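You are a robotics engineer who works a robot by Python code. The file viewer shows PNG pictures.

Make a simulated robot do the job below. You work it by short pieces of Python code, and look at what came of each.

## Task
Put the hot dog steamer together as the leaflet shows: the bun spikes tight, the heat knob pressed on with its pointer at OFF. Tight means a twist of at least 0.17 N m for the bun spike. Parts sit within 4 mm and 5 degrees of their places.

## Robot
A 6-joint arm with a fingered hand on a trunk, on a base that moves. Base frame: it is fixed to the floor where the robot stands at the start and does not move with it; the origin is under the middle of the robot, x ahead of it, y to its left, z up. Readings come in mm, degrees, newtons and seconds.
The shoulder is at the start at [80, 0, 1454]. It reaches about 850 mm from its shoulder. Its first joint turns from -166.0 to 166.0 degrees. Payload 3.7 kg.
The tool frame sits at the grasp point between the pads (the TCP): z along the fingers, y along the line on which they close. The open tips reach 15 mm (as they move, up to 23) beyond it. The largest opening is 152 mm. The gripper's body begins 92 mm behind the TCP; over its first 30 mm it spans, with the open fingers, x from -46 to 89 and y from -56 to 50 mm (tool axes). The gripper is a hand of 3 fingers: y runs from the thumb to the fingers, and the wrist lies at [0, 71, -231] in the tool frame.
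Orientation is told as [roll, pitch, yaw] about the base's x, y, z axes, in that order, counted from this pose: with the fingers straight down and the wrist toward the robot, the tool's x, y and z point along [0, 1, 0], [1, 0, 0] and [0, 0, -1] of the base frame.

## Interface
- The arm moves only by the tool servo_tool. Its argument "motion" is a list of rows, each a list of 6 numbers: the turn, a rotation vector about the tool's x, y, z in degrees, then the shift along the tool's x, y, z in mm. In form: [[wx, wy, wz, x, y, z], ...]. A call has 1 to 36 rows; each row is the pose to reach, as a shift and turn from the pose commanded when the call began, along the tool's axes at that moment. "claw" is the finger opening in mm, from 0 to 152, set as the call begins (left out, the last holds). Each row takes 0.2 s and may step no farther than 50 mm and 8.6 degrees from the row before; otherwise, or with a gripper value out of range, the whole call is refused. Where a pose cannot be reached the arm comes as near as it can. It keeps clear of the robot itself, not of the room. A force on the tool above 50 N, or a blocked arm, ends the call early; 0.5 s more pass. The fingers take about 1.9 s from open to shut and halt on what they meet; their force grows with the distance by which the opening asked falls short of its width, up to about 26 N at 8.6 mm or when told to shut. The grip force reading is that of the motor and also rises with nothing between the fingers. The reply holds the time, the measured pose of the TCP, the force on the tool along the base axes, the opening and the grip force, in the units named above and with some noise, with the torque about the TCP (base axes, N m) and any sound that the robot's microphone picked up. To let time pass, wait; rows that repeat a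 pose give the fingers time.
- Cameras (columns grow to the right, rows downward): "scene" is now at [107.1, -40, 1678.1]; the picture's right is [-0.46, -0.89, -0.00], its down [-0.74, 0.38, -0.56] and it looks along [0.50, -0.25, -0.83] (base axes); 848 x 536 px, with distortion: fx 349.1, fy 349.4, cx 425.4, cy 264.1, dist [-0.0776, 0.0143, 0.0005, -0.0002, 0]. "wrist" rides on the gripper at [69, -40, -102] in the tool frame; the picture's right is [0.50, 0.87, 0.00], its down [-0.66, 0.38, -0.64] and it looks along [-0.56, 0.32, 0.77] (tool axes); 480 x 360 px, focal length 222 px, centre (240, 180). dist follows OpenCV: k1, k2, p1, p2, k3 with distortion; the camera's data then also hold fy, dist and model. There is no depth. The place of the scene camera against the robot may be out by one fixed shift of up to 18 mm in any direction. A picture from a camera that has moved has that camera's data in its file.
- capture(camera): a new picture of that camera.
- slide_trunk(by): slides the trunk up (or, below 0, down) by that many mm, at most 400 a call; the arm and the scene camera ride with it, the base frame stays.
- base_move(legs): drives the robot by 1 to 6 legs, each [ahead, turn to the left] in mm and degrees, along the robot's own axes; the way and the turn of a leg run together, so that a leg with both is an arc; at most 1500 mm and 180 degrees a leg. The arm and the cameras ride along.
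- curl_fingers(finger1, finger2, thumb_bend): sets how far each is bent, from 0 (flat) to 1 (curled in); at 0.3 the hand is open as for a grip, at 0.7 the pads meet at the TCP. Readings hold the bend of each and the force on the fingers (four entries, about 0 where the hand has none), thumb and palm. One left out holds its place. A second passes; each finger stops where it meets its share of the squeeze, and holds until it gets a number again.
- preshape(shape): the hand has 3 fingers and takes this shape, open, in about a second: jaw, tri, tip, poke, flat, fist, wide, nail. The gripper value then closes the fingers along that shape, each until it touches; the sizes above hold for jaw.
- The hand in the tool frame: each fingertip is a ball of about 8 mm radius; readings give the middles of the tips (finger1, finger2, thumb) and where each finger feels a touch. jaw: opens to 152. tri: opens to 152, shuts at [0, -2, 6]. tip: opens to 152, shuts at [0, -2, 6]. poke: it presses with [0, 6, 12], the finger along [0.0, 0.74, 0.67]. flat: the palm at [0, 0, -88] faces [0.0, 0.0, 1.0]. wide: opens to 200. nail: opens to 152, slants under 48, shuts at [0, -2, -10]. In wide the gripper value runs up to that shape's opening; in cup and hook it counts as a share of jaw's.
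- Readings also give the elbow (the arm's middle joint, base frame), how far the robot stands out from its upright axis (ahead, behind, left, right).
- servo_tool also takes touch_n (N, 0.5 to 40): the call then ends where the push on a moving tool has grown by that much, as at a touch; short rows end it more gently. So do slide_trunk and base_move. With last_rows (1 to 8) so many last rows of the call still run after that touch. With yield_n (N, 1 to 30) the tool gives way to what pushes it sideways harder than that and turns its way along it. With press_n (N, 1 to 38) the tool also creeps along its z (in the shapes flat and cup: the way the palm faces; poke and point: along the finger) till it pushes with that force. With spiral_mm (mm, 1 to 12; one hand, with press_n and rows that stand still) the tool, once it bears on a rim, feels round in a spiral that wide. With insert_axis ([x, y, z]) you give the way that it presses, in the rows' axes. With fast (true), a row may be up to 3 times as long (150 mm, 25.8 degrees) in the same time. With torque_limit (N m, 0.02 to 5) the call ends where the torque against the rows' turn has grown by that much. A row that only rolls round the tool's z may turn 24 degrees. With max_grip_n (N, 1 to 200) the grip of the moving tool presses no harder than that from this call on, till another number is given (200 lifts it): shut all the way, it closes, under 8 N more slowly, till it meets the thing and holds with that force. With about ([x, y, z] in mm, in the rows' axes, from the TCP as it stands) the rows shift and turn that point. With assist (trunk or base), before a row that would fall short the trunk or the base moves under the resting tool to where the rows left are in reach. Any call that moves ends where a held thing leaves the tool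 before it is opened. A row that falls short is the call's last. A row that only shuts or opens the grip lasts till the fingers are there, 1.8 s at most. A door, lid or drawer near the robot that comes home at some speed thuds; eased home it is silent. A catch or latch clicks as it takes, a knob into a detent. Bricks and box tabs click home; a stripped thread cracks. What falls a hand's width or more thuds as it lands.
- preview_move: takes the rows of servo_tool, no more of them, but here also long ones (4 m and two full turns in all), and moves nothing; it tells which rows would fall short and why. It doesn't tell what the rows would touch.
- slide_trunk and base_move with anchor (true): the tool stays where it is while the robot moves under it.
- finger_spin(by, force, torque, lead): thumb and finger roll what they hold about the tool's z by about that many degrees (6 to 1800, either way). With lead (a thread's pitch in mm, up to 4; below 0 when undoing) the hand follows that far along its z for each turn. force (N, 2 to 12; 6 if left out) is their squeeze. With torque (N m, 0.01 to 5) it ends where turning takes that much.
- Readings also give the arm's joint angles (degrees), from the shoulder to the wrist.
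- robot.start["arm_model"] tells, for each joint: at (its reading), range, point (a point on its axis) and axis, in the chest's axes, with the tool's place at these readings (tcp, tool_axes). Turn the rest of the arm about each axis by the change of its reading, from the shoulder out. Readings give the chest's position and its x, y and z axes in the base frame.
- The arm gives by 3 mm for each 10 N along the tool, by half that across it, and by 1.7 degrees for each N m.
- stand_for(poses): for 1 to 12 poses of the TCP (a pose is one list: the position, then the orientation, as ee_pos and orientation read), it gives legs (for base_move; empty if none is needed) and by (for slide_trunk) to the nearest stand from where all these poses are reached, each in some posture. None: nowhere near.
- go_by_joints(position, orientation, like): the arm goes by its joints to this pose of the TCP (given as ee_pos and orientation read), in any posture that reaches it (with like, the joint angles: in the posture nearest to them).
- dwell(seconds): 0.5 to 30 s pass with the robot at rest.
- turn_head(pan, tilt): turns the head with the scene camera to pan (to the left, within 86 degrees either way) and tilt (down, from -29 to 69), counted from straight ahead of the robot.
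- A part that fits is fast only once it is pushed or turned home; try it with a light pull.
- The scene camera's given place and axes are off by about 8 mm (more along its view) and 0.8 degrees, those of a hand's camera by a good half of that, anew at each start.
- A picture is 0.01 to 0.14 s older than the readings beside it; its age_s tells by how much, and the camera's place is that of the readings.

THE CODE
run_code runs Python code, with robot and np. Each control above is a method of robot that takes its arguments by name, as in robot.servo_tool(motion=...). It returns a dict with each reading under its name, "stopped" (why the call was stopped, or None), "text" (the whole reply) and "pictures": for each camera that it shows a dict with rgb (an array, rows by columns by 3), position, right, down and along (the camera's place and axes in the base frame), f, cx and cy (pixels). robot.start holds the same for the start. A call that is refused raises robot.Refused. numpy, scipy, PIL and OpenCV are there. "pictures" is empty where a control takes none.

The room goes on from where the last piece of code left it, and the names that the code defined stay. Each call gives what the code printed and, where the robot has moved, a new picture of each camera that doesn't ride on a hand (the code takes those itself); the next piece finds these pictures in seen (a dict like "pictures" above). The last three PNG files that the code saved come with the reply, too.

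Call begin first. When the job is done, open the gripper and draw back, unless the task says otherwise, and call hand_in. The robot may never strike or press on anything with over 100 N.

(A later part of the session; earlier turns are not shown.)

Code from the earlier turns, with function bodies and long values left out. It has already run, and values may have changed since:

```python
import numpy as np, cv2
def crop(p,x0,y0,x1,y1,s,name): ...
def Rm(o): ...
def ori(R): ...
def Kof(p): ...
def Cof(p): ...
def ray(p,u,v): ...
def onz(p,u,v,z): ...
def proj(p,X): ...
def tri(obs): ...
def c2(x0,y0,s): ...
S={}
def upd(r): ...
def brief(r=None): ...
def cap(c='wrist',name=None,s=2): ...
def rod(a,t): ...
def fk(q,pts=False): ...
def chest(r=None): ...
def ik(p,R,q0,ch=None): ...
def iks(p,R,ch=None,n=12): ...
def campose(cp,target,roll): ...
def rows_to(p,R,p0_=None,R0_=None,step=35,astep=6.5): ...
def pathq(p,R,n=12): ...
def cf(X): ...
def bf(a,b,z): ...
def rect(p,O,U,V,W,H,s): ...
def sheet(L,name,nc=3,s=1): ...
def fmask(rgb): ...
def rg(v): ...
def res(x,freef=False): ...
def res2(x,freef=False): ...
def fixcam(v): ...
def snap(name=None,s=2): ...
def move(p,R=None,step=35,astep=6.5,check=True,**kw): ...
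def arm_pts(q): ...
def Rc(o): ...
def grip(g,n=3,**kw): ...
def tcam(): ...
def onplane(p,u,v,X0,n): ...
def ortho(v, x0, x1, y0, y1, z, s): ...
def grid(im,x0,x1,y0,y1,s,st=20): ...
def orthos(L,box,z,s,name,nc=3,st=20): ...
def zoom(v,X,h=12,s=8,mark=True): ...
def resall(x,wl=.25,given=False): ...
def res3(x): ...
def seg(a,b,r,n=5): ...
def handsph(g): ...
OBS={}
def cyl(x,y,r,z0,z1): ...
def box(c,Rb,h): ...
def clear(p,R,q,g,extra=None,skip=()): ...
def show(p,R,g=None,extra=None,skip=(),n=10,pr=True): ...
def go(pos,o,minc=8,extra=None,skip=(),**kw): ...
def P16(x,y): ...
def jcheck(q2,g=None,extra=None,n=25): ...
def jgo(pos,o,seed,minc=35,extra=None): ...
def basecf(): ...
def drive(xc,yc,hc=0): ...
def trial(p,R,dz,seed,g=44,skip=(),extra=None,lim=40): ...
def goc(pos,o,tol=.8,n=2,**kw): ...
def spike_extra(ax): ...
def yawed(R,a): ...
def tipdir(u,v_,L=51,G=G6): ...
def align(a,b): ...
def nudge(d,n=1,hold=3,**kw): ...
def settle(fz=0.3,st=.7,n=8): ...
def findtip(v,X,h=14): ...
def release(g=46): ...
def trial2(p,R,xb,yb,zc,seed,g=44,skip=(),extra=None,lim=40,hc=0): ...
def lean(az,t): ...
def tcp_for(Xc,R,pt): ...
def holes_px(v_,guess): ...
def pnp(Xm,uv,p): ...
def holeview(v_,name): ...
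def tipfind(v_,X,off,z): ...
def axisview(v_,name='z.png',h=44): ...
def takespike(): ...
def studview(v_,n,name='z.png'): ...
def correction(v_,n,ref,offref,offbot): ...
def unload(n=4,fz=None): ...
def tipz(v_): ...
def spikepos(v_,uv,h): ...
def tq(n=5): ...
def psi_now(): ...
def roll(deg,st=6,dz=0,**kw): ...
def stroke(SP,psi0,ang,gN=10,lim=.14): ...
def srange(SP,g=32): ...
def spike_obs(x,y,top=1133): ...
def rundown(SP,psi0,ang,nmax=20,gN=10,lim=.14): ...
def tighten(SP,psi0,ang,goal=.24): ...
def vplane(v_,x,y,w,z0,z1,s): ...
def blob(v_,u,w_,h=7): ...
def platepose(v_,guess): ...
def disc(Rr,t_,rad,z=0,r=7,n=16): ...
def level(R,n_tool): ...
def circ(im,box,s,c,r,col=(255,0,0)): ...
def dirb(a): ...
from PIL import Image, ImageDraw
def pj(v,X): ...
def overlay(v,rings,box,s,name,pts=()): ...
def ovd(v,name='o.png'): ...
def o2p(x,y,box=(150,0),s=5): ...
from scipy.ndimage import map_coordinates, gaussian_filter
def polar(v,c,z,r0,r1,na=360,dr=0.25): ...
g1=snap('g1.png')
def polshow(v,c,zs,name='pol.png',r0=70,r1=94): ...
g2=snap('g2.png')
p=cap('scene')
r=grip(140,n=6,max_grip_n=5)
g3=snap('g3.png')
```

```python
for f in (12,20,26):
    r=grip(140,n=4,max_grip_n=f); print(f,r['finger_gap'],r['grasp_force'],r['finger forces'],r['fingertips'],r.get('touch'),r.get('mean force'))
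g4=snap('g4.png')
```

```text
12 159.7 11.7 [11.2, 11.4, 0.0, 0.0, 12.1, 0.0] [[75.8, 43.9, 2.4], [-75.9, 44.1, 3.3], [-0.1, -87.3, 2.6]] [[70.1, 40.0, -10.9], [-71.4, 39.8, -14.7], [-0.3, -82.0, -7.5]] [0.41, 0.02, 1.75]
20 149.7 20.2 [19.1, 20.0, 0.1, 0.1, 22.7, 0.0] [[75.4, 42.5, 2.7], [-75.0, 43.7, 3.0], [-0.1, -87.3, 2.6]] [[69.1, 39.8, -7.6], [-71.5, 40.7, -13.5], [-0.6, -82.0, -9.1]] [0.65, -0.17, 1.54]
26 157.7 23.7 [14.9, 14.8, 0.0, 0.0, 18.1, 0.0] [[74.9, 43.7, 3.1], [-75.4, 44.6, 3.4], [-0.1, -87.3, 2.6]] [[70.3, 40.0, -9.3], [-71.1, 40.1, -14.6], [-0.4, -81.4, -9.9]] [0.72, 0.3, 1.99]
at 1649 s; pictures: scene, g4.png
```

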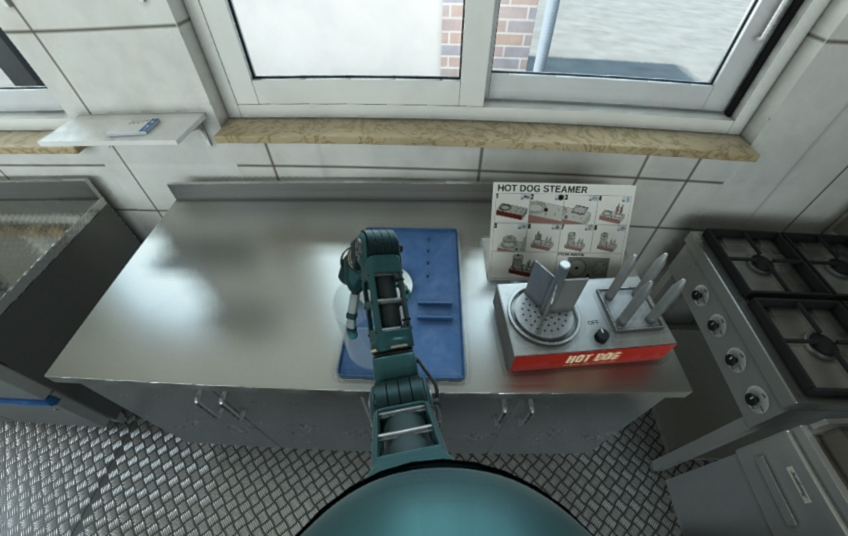

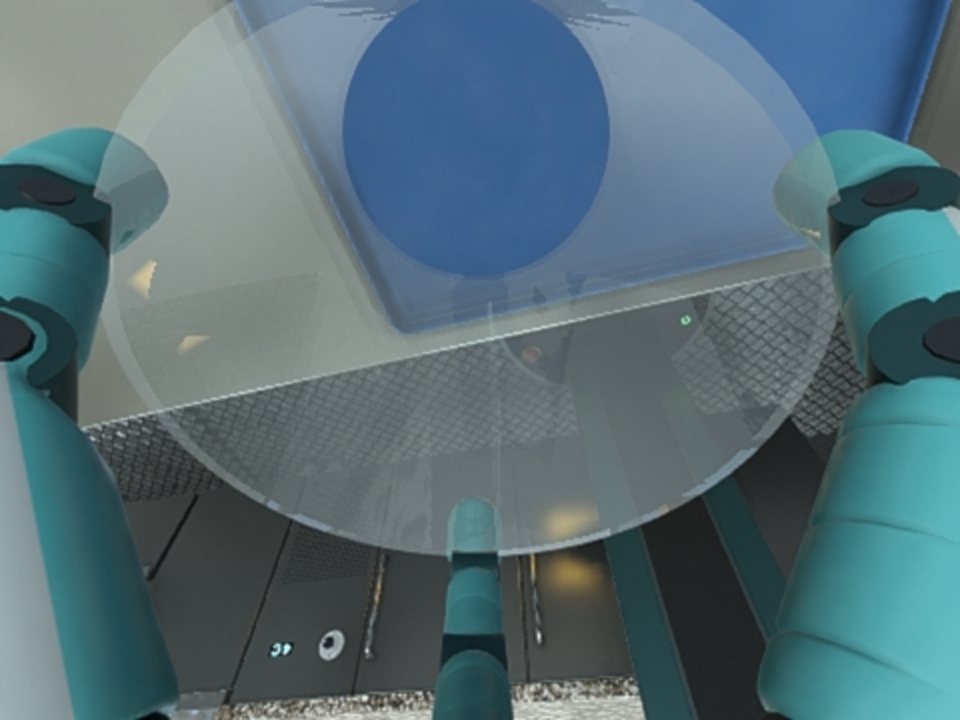

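```python
r=grip(0,n=5,max_grip_n=24); print(r['finger_gap'],r['grasp_force'],r['finger forces'],r['fingertips'],r.get('touch'),r.get('mean force'))
for i in range(4):
    r=nudge(np.array([0,0,2.5]),n=2,hold=3); print(cf(S['p']),r['stopped'],r['finger_gap'],r['grasp_force'],r['finger forces'],r.get('touch'),r.get('mean force'))
g5=snap('g5.png')
```

```text
144.3 23.8 [22.7, 23.5, 0.0, 0.1, 29.7, 0.0] [[74.8, 43.4, 2.8], [-75.1, 42.6, 3.5], [0.2, -86.9, 3.0]] [[70.2, 40.0, -6.5], [-71.7, 40.9, -12.3], [-0.4, -80.9, -9.9]] [0.66, 0.25, 2.59]
[ 511.2    97.95 1058.  ] None 144.4 24.0 [23.0, 23.7, 0.0, 0.0, 29.3, 0.0] [[70.4, 40.0, -7.0], [-70.9, 39.7, -11.2], [0.4, -81.1, -11.4]] [-0.14, 0.05, -3.95]
[ 510.81   95.84 1057.7 ] None 144.4 23.8 [22.8, 23.0, 0.0, 0.0, 30.3, 0.0] [[69.8, 40.5, -7.6], [-70.2, 39.4, -11.7], [-0.7, -81.2, -10.7]] [-0.12, 0.1, -8.91]
[ 512.08   97.49 1062.5 ] None 145.0 24.0 [22.8, 22.5, 0.0, 0.0, 30.4, 0.0] [[70.2, 39.3, -8.9], [-71.0, 40.2, -11.0], [0.2, -81.1, -11.1]] [0.16, -0.14, -8.55]
[ 511.18   98.68 1063.7 ] None 145.0 24.2 [22.6, 21.9, 0.0, 0.0, 31.2, 0.0] [[69.6, 40.1, -8.2], [-70.9, 39.9, -12.1], [-0.2, -80.6, -11.5]] [0.03, 0.19, -8.67]
at 1657 s; pictures: scene, g5.png
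```

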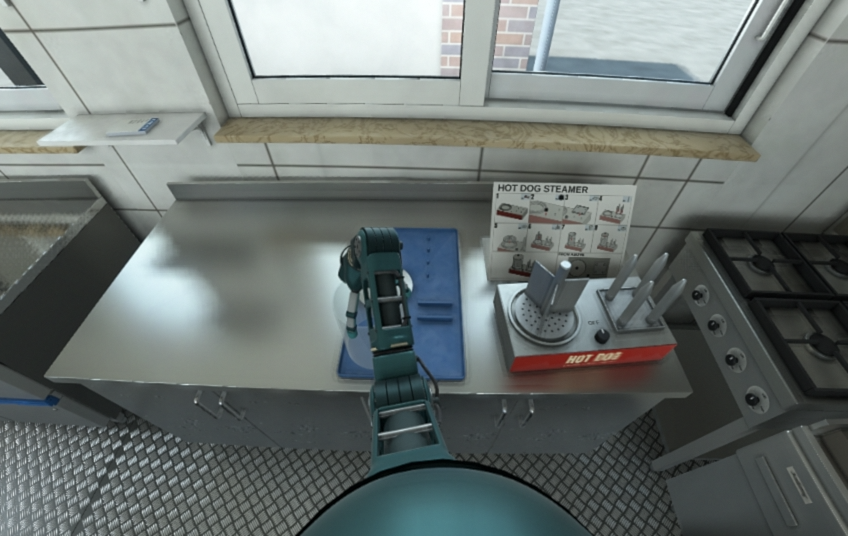

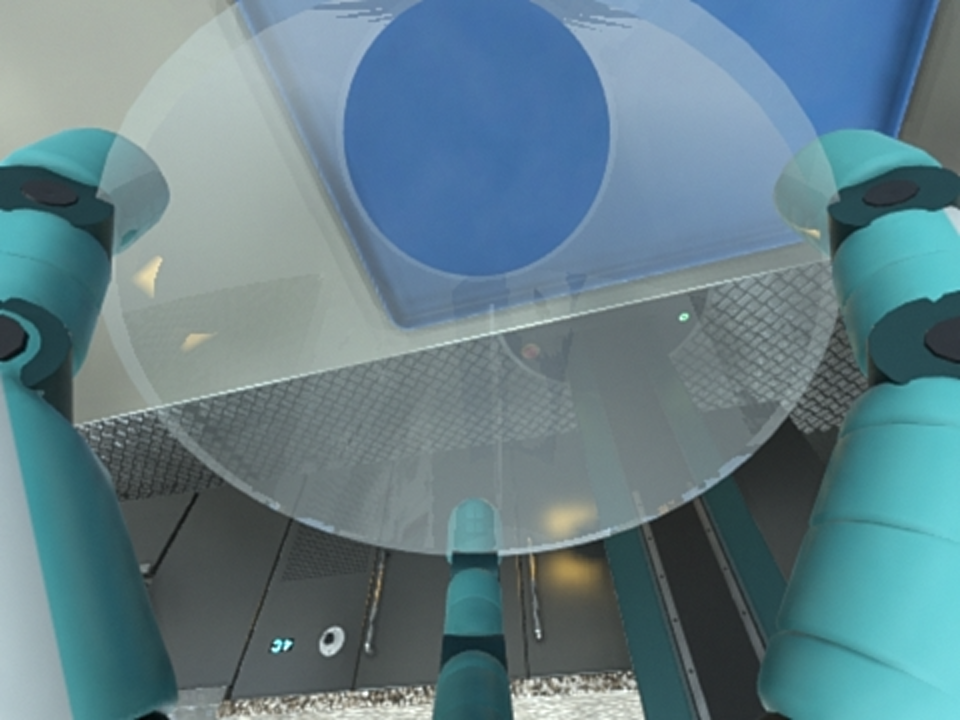

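```python
r=robot.dwell(seconds=12); upd(r); print(r['wrist_force'],r.get('mean force'),r['finger forces'],r.get('touch'))
g6=snap('g6.png')
from scipy.optimize import least_squares
def toolpolar(v,c,z,r0,r1,na=180,dr=0.25):
    A=np.radians(np.arange(na)*360/na); Rr=np.arange(r0,r1,dr)
    T=np.stack([c[0]+np.outer(Rr,np.cos(A)),c[1]+np.outer(Rr,np.sin(A)),np.full((len(Rr),na),z)],-1).reshape(-1,3)
    P=v['tp']+T@v['tR'].T
    U=np.asarray(proj(v,P)).reshape(len(Rr),na,-1)
    im=np.stack([map_coordinates(v['rgb'][...,k].astype(float),[U[...,1],U[...,0]],order=3,cval=0) for k in range(3)],-1)
    return np.clip(im,0,255).astype(np.uint8)
def tshow(L,name='pol.png',r0=72,r1=88):
    ims=[toolpolar(v,(0,0),z,r0,r1) for v,z in L]; h=(r1-r0)*12
    im=Image.fromarray(np.vstack(ims)).resize((1080,h*len(L)),Image.BICUBIC); d=ImageDraw.Draw(im)
    for k in range(len(L)):
        for r_ in range(r0,r1,2): 
            d.text((2,k*h+(r_-r0)*12),str(r_),fill=(255,0,0))
            for x in range(0,1080,90): d.line([x,k*h+(r_-r0)*12,x+6,k*h+(r_-r0)*12],fill=(255,0,0))
    im.save(name)
tshow([(g4,-15),(g5,-15),(g6,-15),(g4,184),(g6,184)])
```

```text
[-1.0, 0.1, -8.3] [0.0, -0.02, -8.73] [21.2, 19.7, 0.0, 0.1, 32.1, 0.1] [[71.3, 39.7, -8.5], [-71.2, 40.7, -11.6], [1.0, -81.2, -10.0]]
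at 1670 s; pictures: scene, g6.png, pol.png
```

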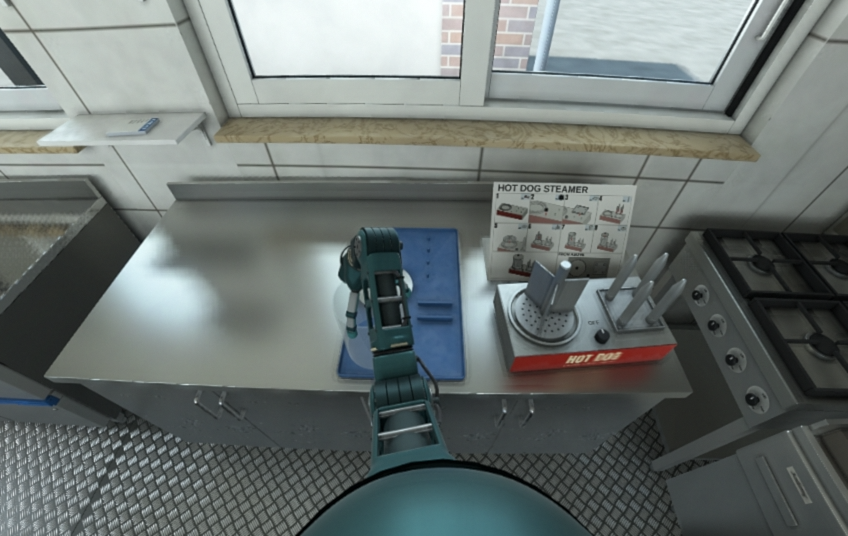

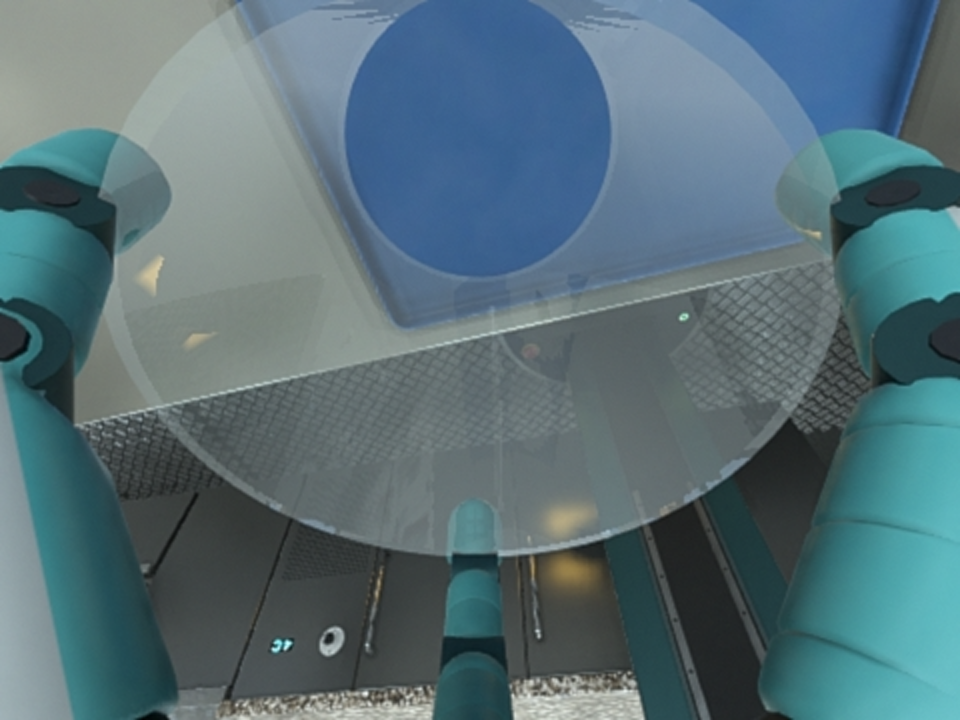

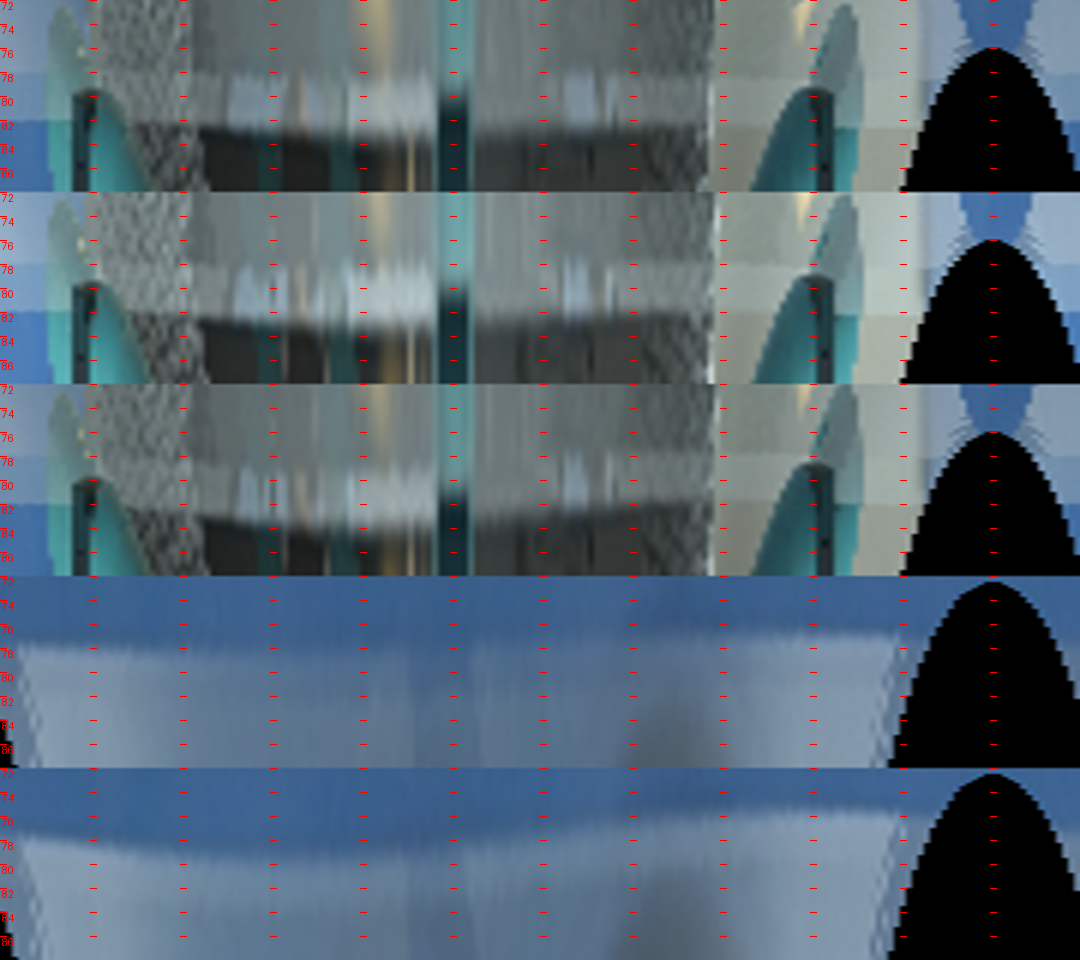

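```python
def edgefit(v,z,r0,r1,mask=None,sign=None,na=180,c=(0,0)):
    im=toolpolar(v,c,z,r0,r1,na=na).astype(float)
    g=np.gradient(gaussian_filter(im,(2,1,0)),axis=0).sum(-1)
    if sign: g=g*sign
    else: g=np.abs(g)
    k=g[3:-3].argmax(0)+3; rr=r0+k*.25; A=np.radians(np.arange(na)*360/na)
    ok=(im[-1].sum(-1)>0)&(im[0].sum(-1)>0)
    if mask is not None: ok&=mask(np.degrees(A))
    f=lambda p:(p[0]*np.cos(A)+p[1]*np.sin(A)+p[2]-rr)[ok]
    s=least_squares(f,[0,0,(r0+r1)/2],loss='cauchy',f_scale=.3)
    return np.round(s.x+[c[0],c[1],0],2), round(float(np.median(np.abs(s.fun))),2)
mtop=lambda a:((a<14)|((a>52)&(a<142))|((a>160)&(a<245))|((a>292)&(a<304))|(a>357))
mbot=lambda a:(a>15)&(a<290)
def gfit(v): return edgefit(v,-15,80,86,mtop,-1), edgefit(v,184,72,83,mbot,+1)
r=robot.dwell(seconds=15); upd(r); print(r.get('mean force'),r['finger forces'],r.get('touch'),r['fingertips'])
g7=snap('g7.png')
for v in (g3,g4,g5,g6,g7): print(gfit(v))
```

```text
[0.02, -0.03, -8.77] [21.3, 20.0, 0.0, 0.0, 32.7, 0.0] [[70.5, 39.3, -7.7], [-70.6, 40.8, -11.9], [-0.2, -81.2, -11.0]] [[74.8, 43.4, 2.8], [-75.8, 43.8, 2.3], [0.0, -86.8, 3.8]]
((array([-0.19, -0.4 , 82.37]), 0.07), (array([ 0.75, -0.75, 77.54]), 0.08))
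((array([-0.39,  0.45, 82.34]), 0.1), (array([ 0.11,  0.76, 77.55]), 0.08))
((array([-0.37,  0.67, 82.05]), 0.14), (array([-0.04,  1.16, 77.43]), 0.07))
((array([-0.42,  1.34, 82.21]), 0.15), (array([-0.11,  2.06, 77.49]), 0.06))
((array([-0.45,  1.52, 82.13]), 0.16), (array([-0.12,  2.3 , 77.46]), 0.07))
at 1685 s; pictures: scene, g7.png
```

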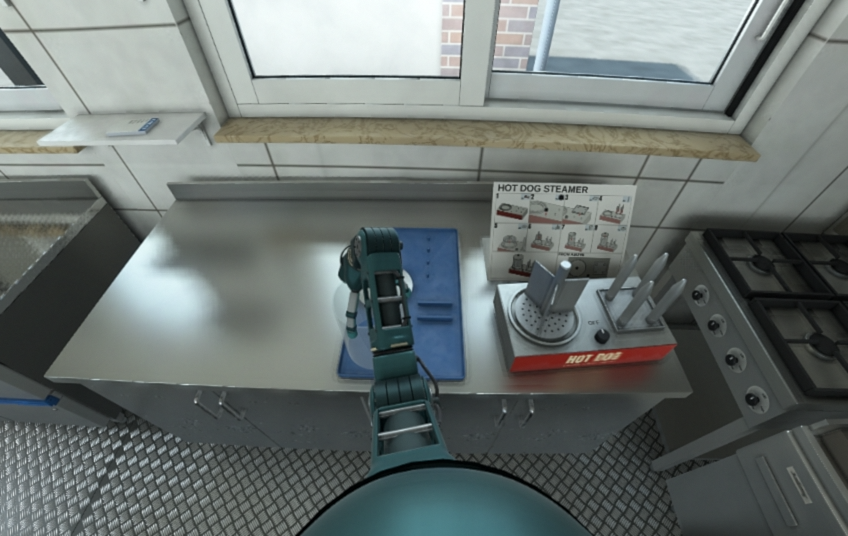

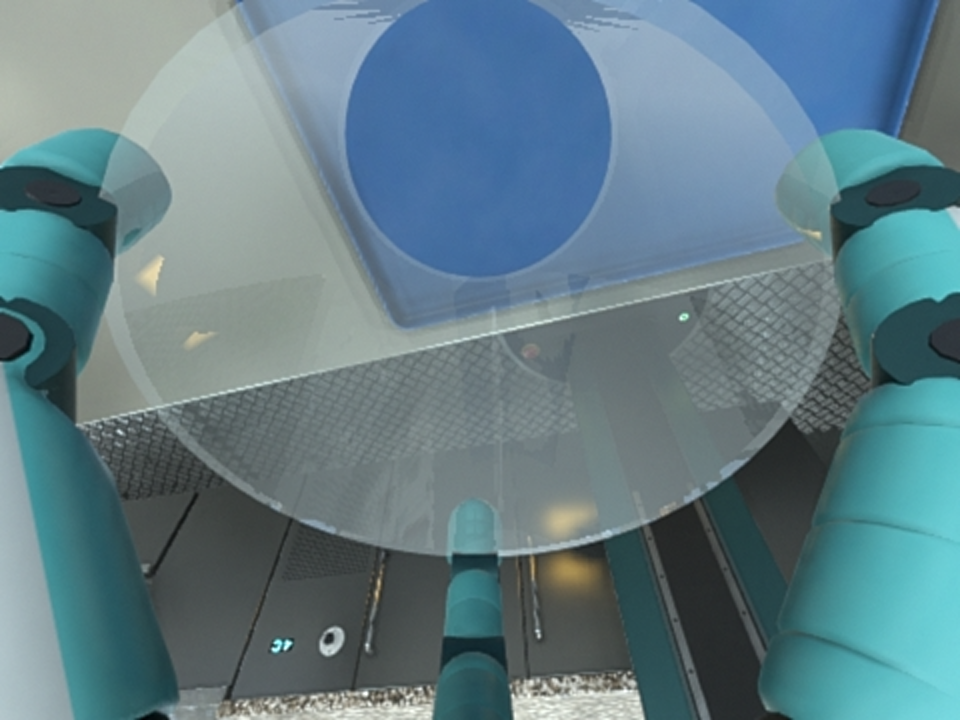

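```python
OBS.pop('glass')
GX=np.array([[77*np.cos(a),1.5+77*np.sin(a),z,6] for z in (20,60,100,140,178) for a in np.linspace(0,2*np.pi,24,endpoint=False)])
seed=S['r']['joint angles']
PATH=[((512,97,1120),-135),((520,80,1190),-142),((545,10,1270),-155),((562,-90,1345),-165),((562,-170,1378),-170),((547.3,-337.6,1378),-182)]
for pos,ps in PATH: print(pos,trial(bf(*pos),Rc((0,0,ps)),0,seed,g=150,extra=GX))
```

```text
(512, 97, 1120) ([-12, 37, 0, 90, 20, -91, 155], 0, {})
(520, 80, 1190) ([-10, 44, 0, 94, 17, -100, 162], 0, {})
(545, 10, 1270) ([-3, 54, 0, 92, 14, -108, 168], 0, {})
(562, -90, 1345) ([8, 66, 0, 85, 15, -112, 169], 0, {})
(562, -170, 1378) ([16, 72, 0, 78, 17, -111, 167], 0, {})
(547.3, -337.6, 1378) ([32, 78, 0, 60, 19, -101, 161], 0, {})
at 1685 s; pictures: none, as the robot has not moved
```

```python
for pos,ps in PATH[:5]:
    r=go(pos,(0,0,ps),extra=GX,minc=8,step=14,astep=3); print(cf(S['p']),r['stopped'],r['wrist_force'],r['finger forces'])
    if r['stopped'] or r['wrist_force'][2]>-6: break
g8=snap('g8.png'); print(gfit(g8))
```

```text
err 0.0 q [-12, 37, 0, 90, 20, -91, 155] dq 1 {'counter': (11, 'h176'), 'lid': (15, 'h197')}
[ 513.07   96.34 1122.1 ] None [0.1, -0.1, -8.8] [21.4, 20.2, 0.0, 0.0, 33.3, 0.1]
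err 0.0 q [-10, 44, 0, 94, 17, -100, 162] dq 1 {}
[ 517.62   78.8  1192.5 ] None [0.3, -0.7, -8.9] [21.3, 20.1, 0.0, 0.0, 32.5, 0.0]
err 0.0 q [-3, 54, 0, 92, 14, -108, 168] dq 1 {}
[ 544.64   10.66 1269.3 ] None [-0.4, 0.2, -9.4] [21.5, 20.2, 0.1, 0.0, 32.4, 0.0]
err 0.0 q [8, 66, 0, 85, 15, -112, 169] dq 1 {}
[ 563.03  -91.52 1343.8 ] None [1.3, -1.0, -9.4] [21.7, 20.4, 0.1, 0.0, 32.3, 0.0]
err 0.0 q [16, 72, 0, 78, 17, -112, 167] dq 1 {}
[ 560.45 -169.88 1379.6 ] None [-0.2, -0.1, -7.5] [21.8, 20.8, 0.0, 0.0, 32.4, 0.1]
((array([-0.51,  1.46, 81.88]), 0.23), (array([-0.13,  2.5 , 77.37]), 0.11))
at 1697 s; pictures: scene, g8.png
```

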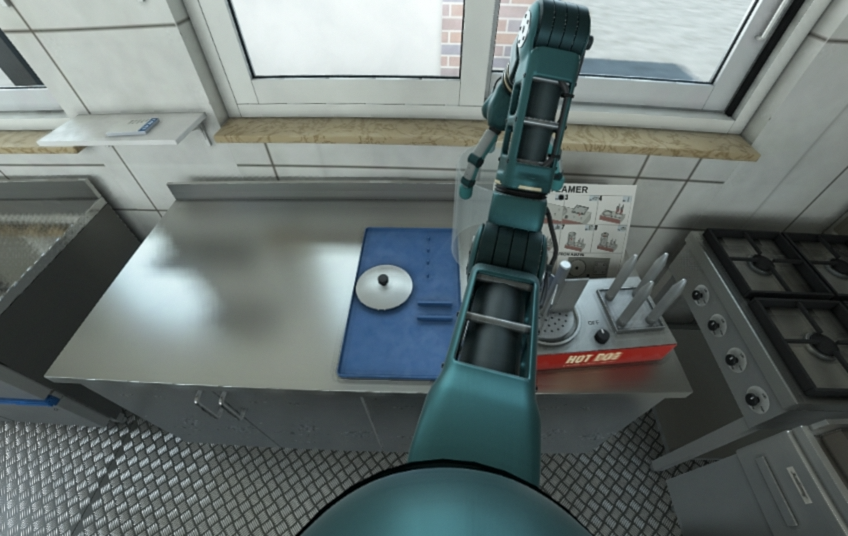

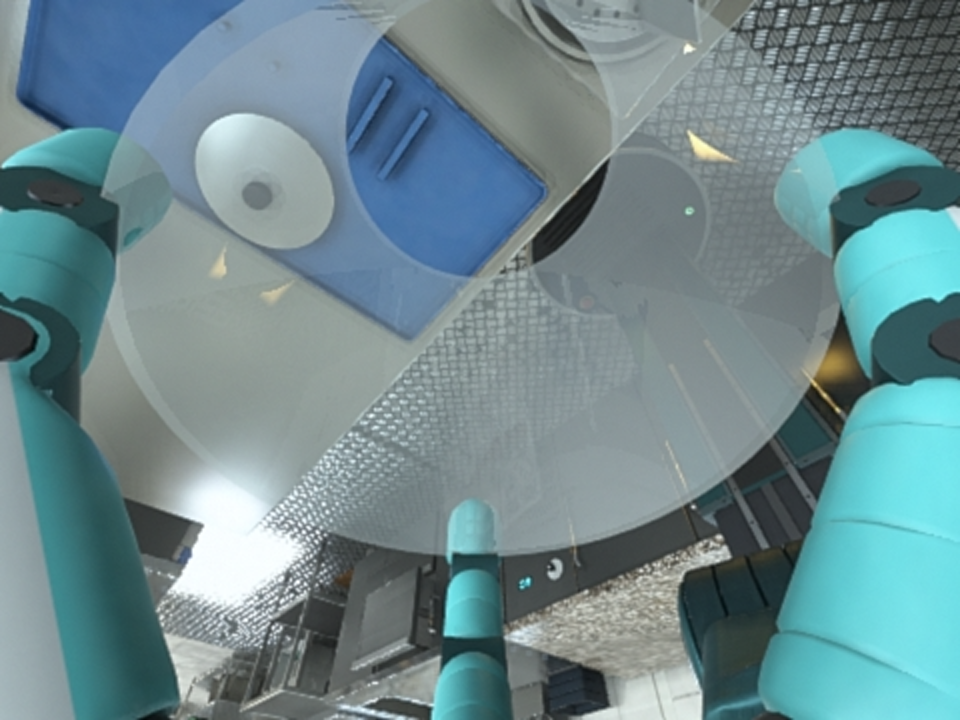

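```python
Rg=Rc((0,0,-182))
pb=np.array([-0.1,2.4,184.])
def tcpg(z): return cf(bf(547.3,-337.6,z-184)-Rg@pb)
print(tcpg(1378))
r=go(tcpg(1378),Rg,extra=GX,minc=8,step=14,astep=3); print(cf(S['p']),r['stopped'],r['wrist_force'])
r=go(tcpg(1312),Rg,extra=GX,minc=3,step=10,astep=3,touch_n=3); print(cf(S['p']),r['stopped'],r['wrist_force'])
r=nudge(np.zeros(3)); g9=snap('g9.png'); print(gfit(g9), cf(S['p']))
def ovg(v,name='o.png'):
    return overlay(v,[(bf(547.3,-337.6,1112),72.3,(255,0,0),None),(bf(547.3,-337.6,1165),12,(255,255,0),None),(bf(547.3,-337.6,978),91.5,(255,0,255),None),(v['tp']+v['tR']@pb,77.5,(0,255,0),None)],(150,0,330,180),5,name)
ovg(g9)
```

```text
[ 549.7  -337.78 1378.  ]
err 0.0 q [32, 78, 0, 59, 18, -101, 161] dq 3 {'divpost': (29, 'h177')}
[ 548.78 -339.32 1378.2 ] None [-0.9, 0.0, -8.3]
err 0.0 q [32, 69, 0, 65, 18, -97, 159] dq 1 {'divfins': (15, 'h183')}
[ 549.39 -337.24 1311.5 ] None [0.0, -0.1, -8.3]
((array([-0.29,  1.48, 81.87]), 0.24), (array([-0.25,  2.56, 77.38]), 0.23)) [ 549.87 -337.09 1311.8 ]
at 1706 s; pictures: scene, g9.png, o.png
```

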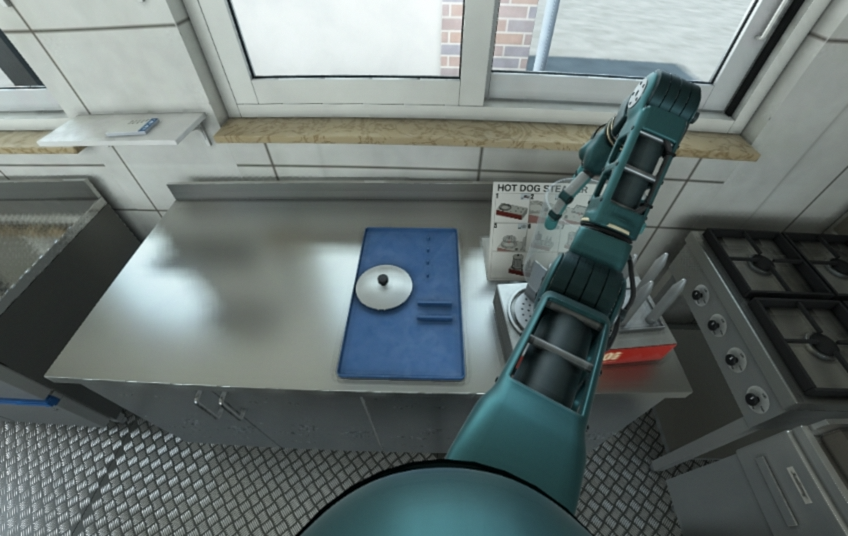

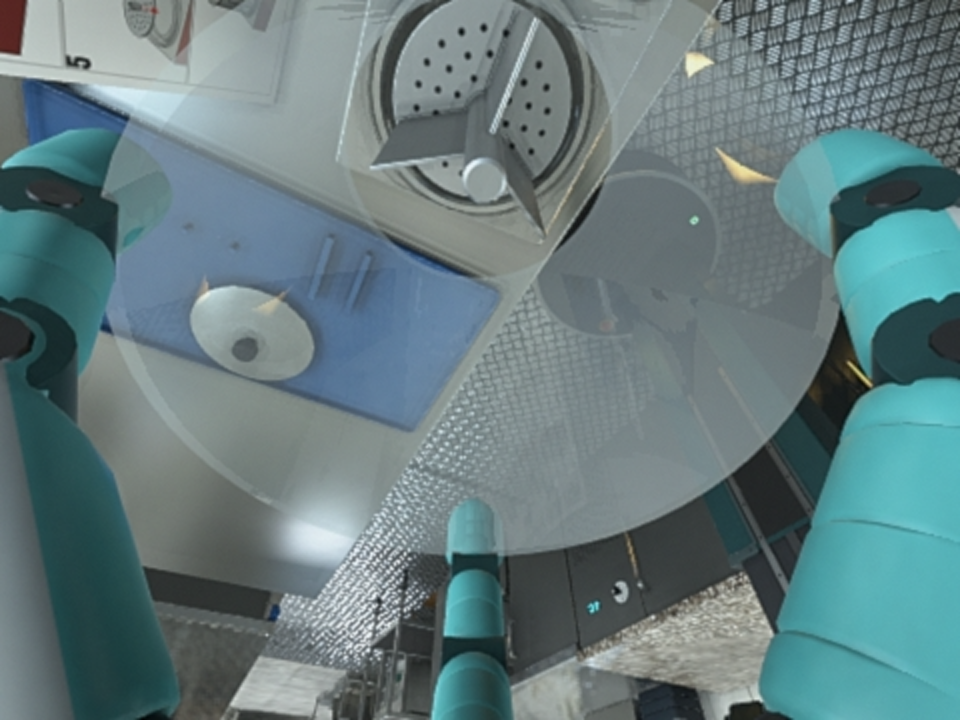

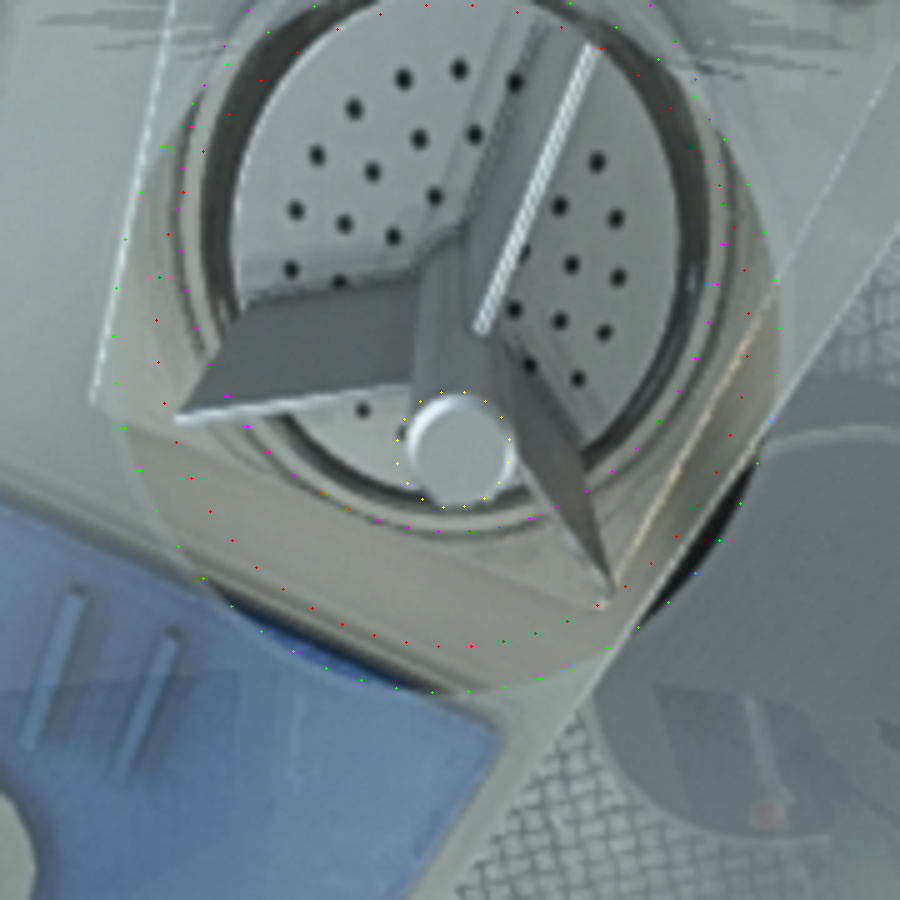

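```python
def oz(v,x,y,z,**k): return cf(np.asarray(onz(v,*o2p(x,y,**k),z)).reshape(-1))
T=np.array([oz(g9,*q,1112)[:2] for q in [(176,418),(593,45),(607,605)]])
s=least_squares(lambda p:np.hypot(*(T-p[:2]).T)-p[2],[547,-337,72]).x; print(T,s)
print('post',oz(g9,461,450,1164))
gb=cf(g9['tp']+g9['tR']@np.array([-0.2,2.5,184])); print('foot',gb, 'top',cf(g9['tp']+g9['tR']@np.array([-0.4,1.5,-15])))
print(np.hypot(*(T-gb[:2]).T))
```

```text
[[ 604.74 -296.85]
 [ 552.3  -409.43]
 [ 480.9  -305.67]] [ 545.42 -337.72   72.04]
post [ 545.84 -338.36 1164.  ]
foot [ 548.04 -336.18 1127.79] top [ 548.33 -336.69 1326.8 ]
[69.01 73.37 73.75]
at 1706 s; pictures: none, as the robot has not moved
```

```python
def dcf(x,y,z): return bf(x,y,z)-bf(0,0,0)
r=nudge(dcf(-2,-1.2,-8),n=3,hold=3,touch_n=2); print(cf(S['p']),r['stopped'],r.get('mean force'))
r=nudge(dcf(0,0,-20),n=10,hold=3,touch_n=2); print(cf(S['p']),r['stopped'],r.get('mean force'))
g10=snap('g10.png'); ovg(g10)
if not r['stopped']:
    r=nudge(dcf(0,0,-100),n=25,hold=3,touch_n=2); print(cf(S['p']),r['stopped'],r.get('mean force'))
    g11=snap('g11.png'); ovg(g11,'o2.png'); print(gfit(g11))
```

```text
[ 548.62 -335.81 1305.2 ] None [0.09, -0.14, -8.64]
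[ 548.03 -337.25 1284.  ] None [0.14, -0.08, -8.92]
[ 548.73 -337.14 1184.7 ] None [0.16, -0.23, -8.8]
((array([-0.46,  0.82, 82.28]), 0.3), (array([ 2.66,  0.94, 75.89]), 0.91))
at 1718 s; pictures: scene, o.png, g11.png, o2.png
```

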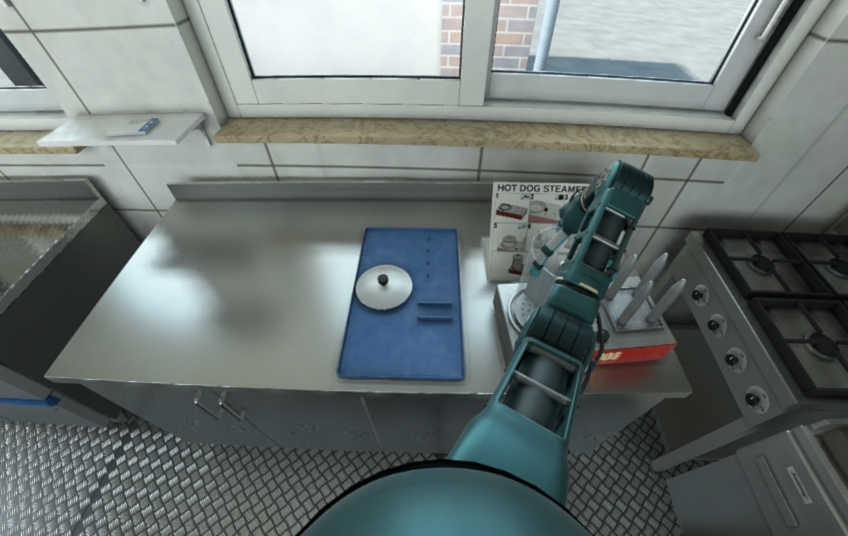

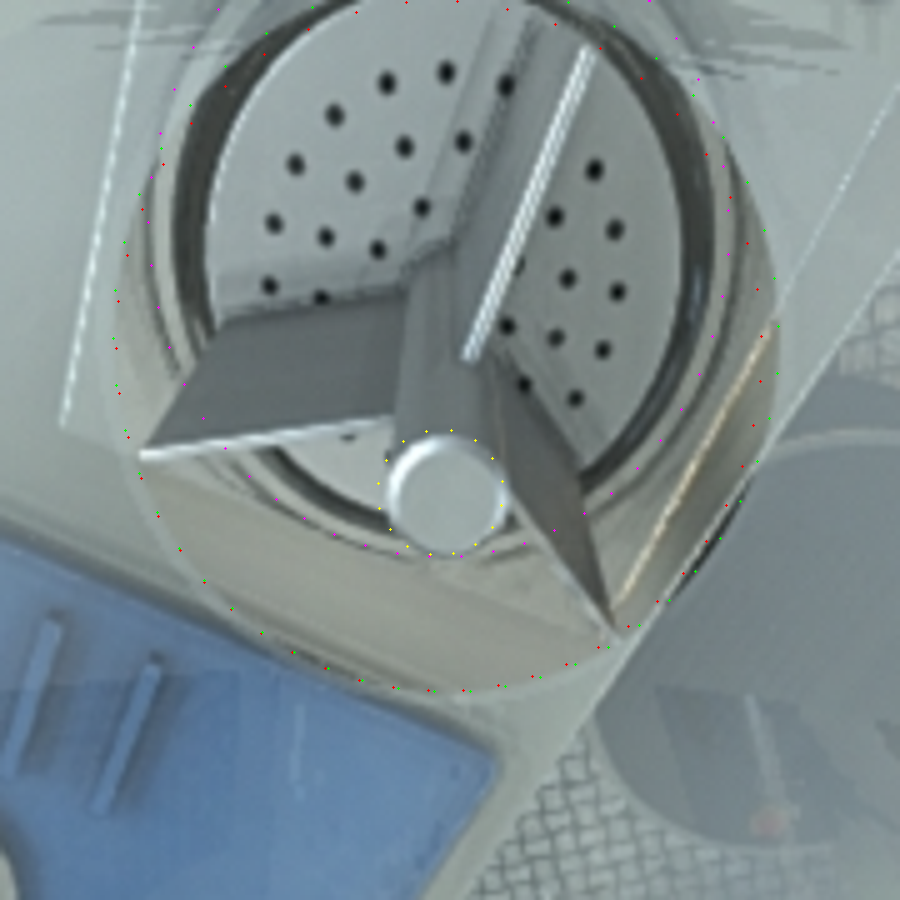

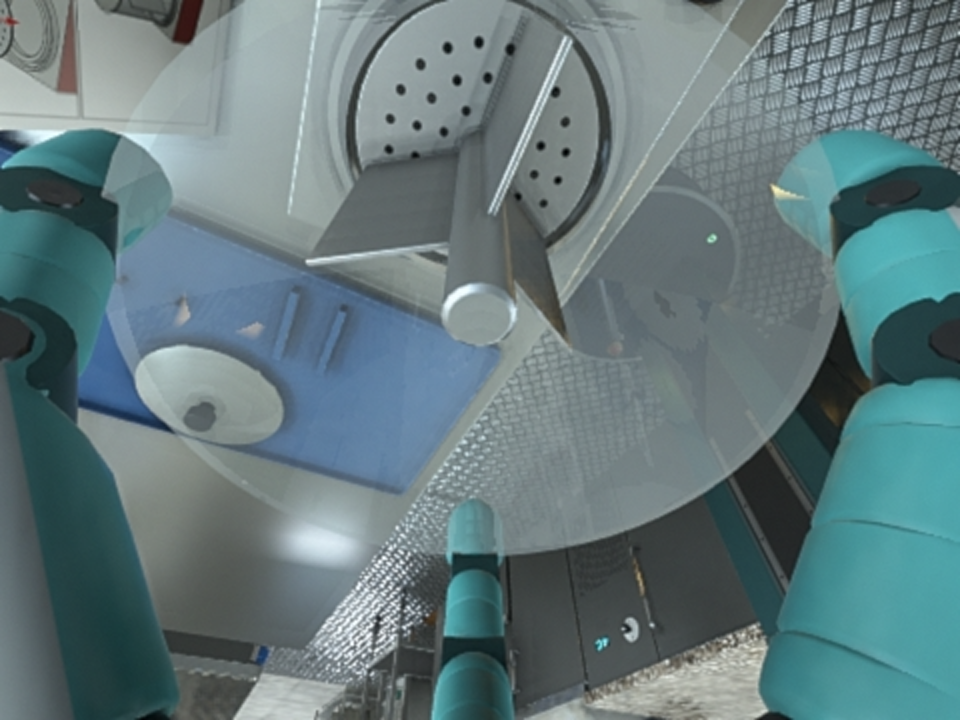

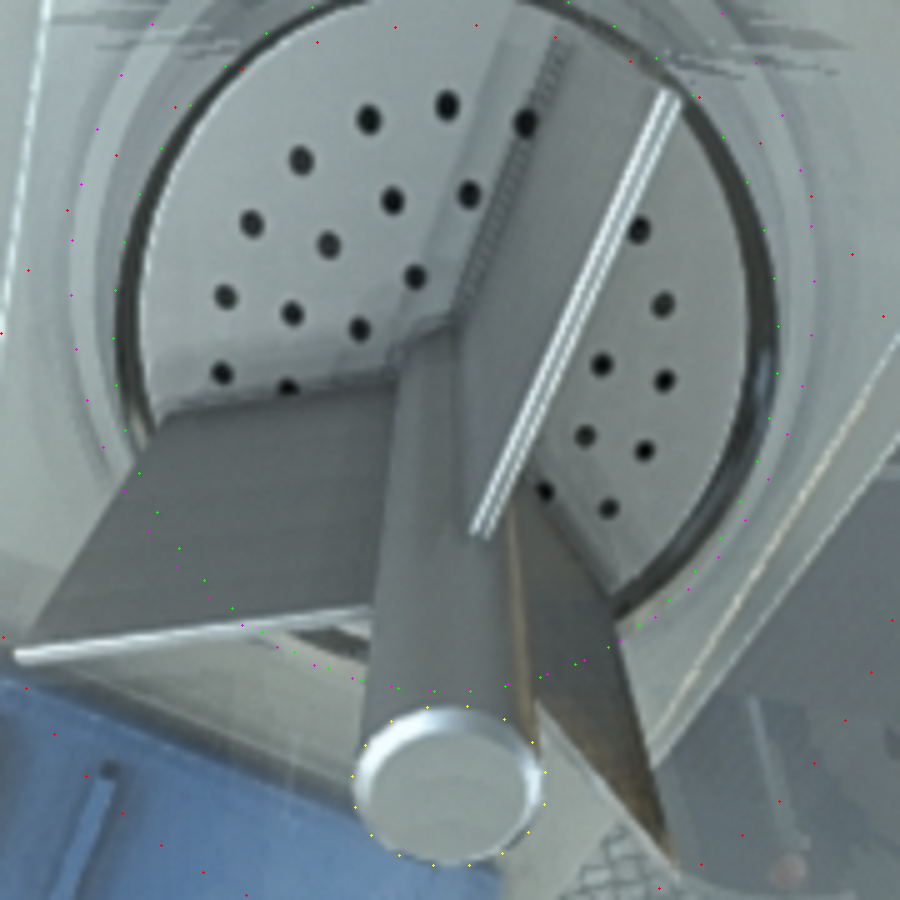

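```python
r=nudge(dcf(0.4,-0.3,-14),n=7,hold=3,touch_n=2); print(cf(S['p']),r['stopped'],r.get('mean force'))
g12=snap('g12.png'); ovg(g12,'o.png')
for i in range(8):
    r=nudge(dcf(0,0,-4),n=4,hold=3,touch_n=2); print(cf(S['p']),r['stopped'],r.get('mean force'),r['wrist_force'],r['wrist_torque'])
    if r['stopped'] or r['mean force'][2]>-7: break
g13=snap('g13.png'); ovg(g13,'o2.png')
```

```text
[ 547.14 -337.42 1171.  ] None [0.31, 0.11, -8.67]
[ 547.98 -338.1  1165.6 ] None [-0.16, -0.18, -8.9] [0.9, 1.0, -9.1] [-0.02, -0.02, 0.01]
[ 548.45 -338.27 1161.3 ] None [0.16, 0.22, -8.88] [-0.3, -0.9, -9.5] [-0.03, -0.03, -0.03]
[ 547.99 -337.47 1158.4 ] None [0.51, -0.17, -8.64] [-0.5, 1.0, -8.4] [0.01, -0.05, 0.05]
[ 548.01 -336.52 1153.6 ] None [0.35, 0.06, -8.46] [0.2, 0.2, -9.0] [0.01, -0.02, -0.04]
STOPPED stopped in row 7: the force on the tool changed by as much as was asked; the commanded pose now lies on the row's line, as far along as the tool got
[ 548.37 -337.67 1149.2 ] stopped in row 7: the force on the tool changed by as much as was asked; the commanded pose now lies on the row's line, as far along as the tool got [0.13, 0.21, -7.56] [0.0, -0.5, -8.6] [-0.03, -0.05, -0.02]
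at 1732 s; pictures: scene, o.png, g13.png, o2.png
```

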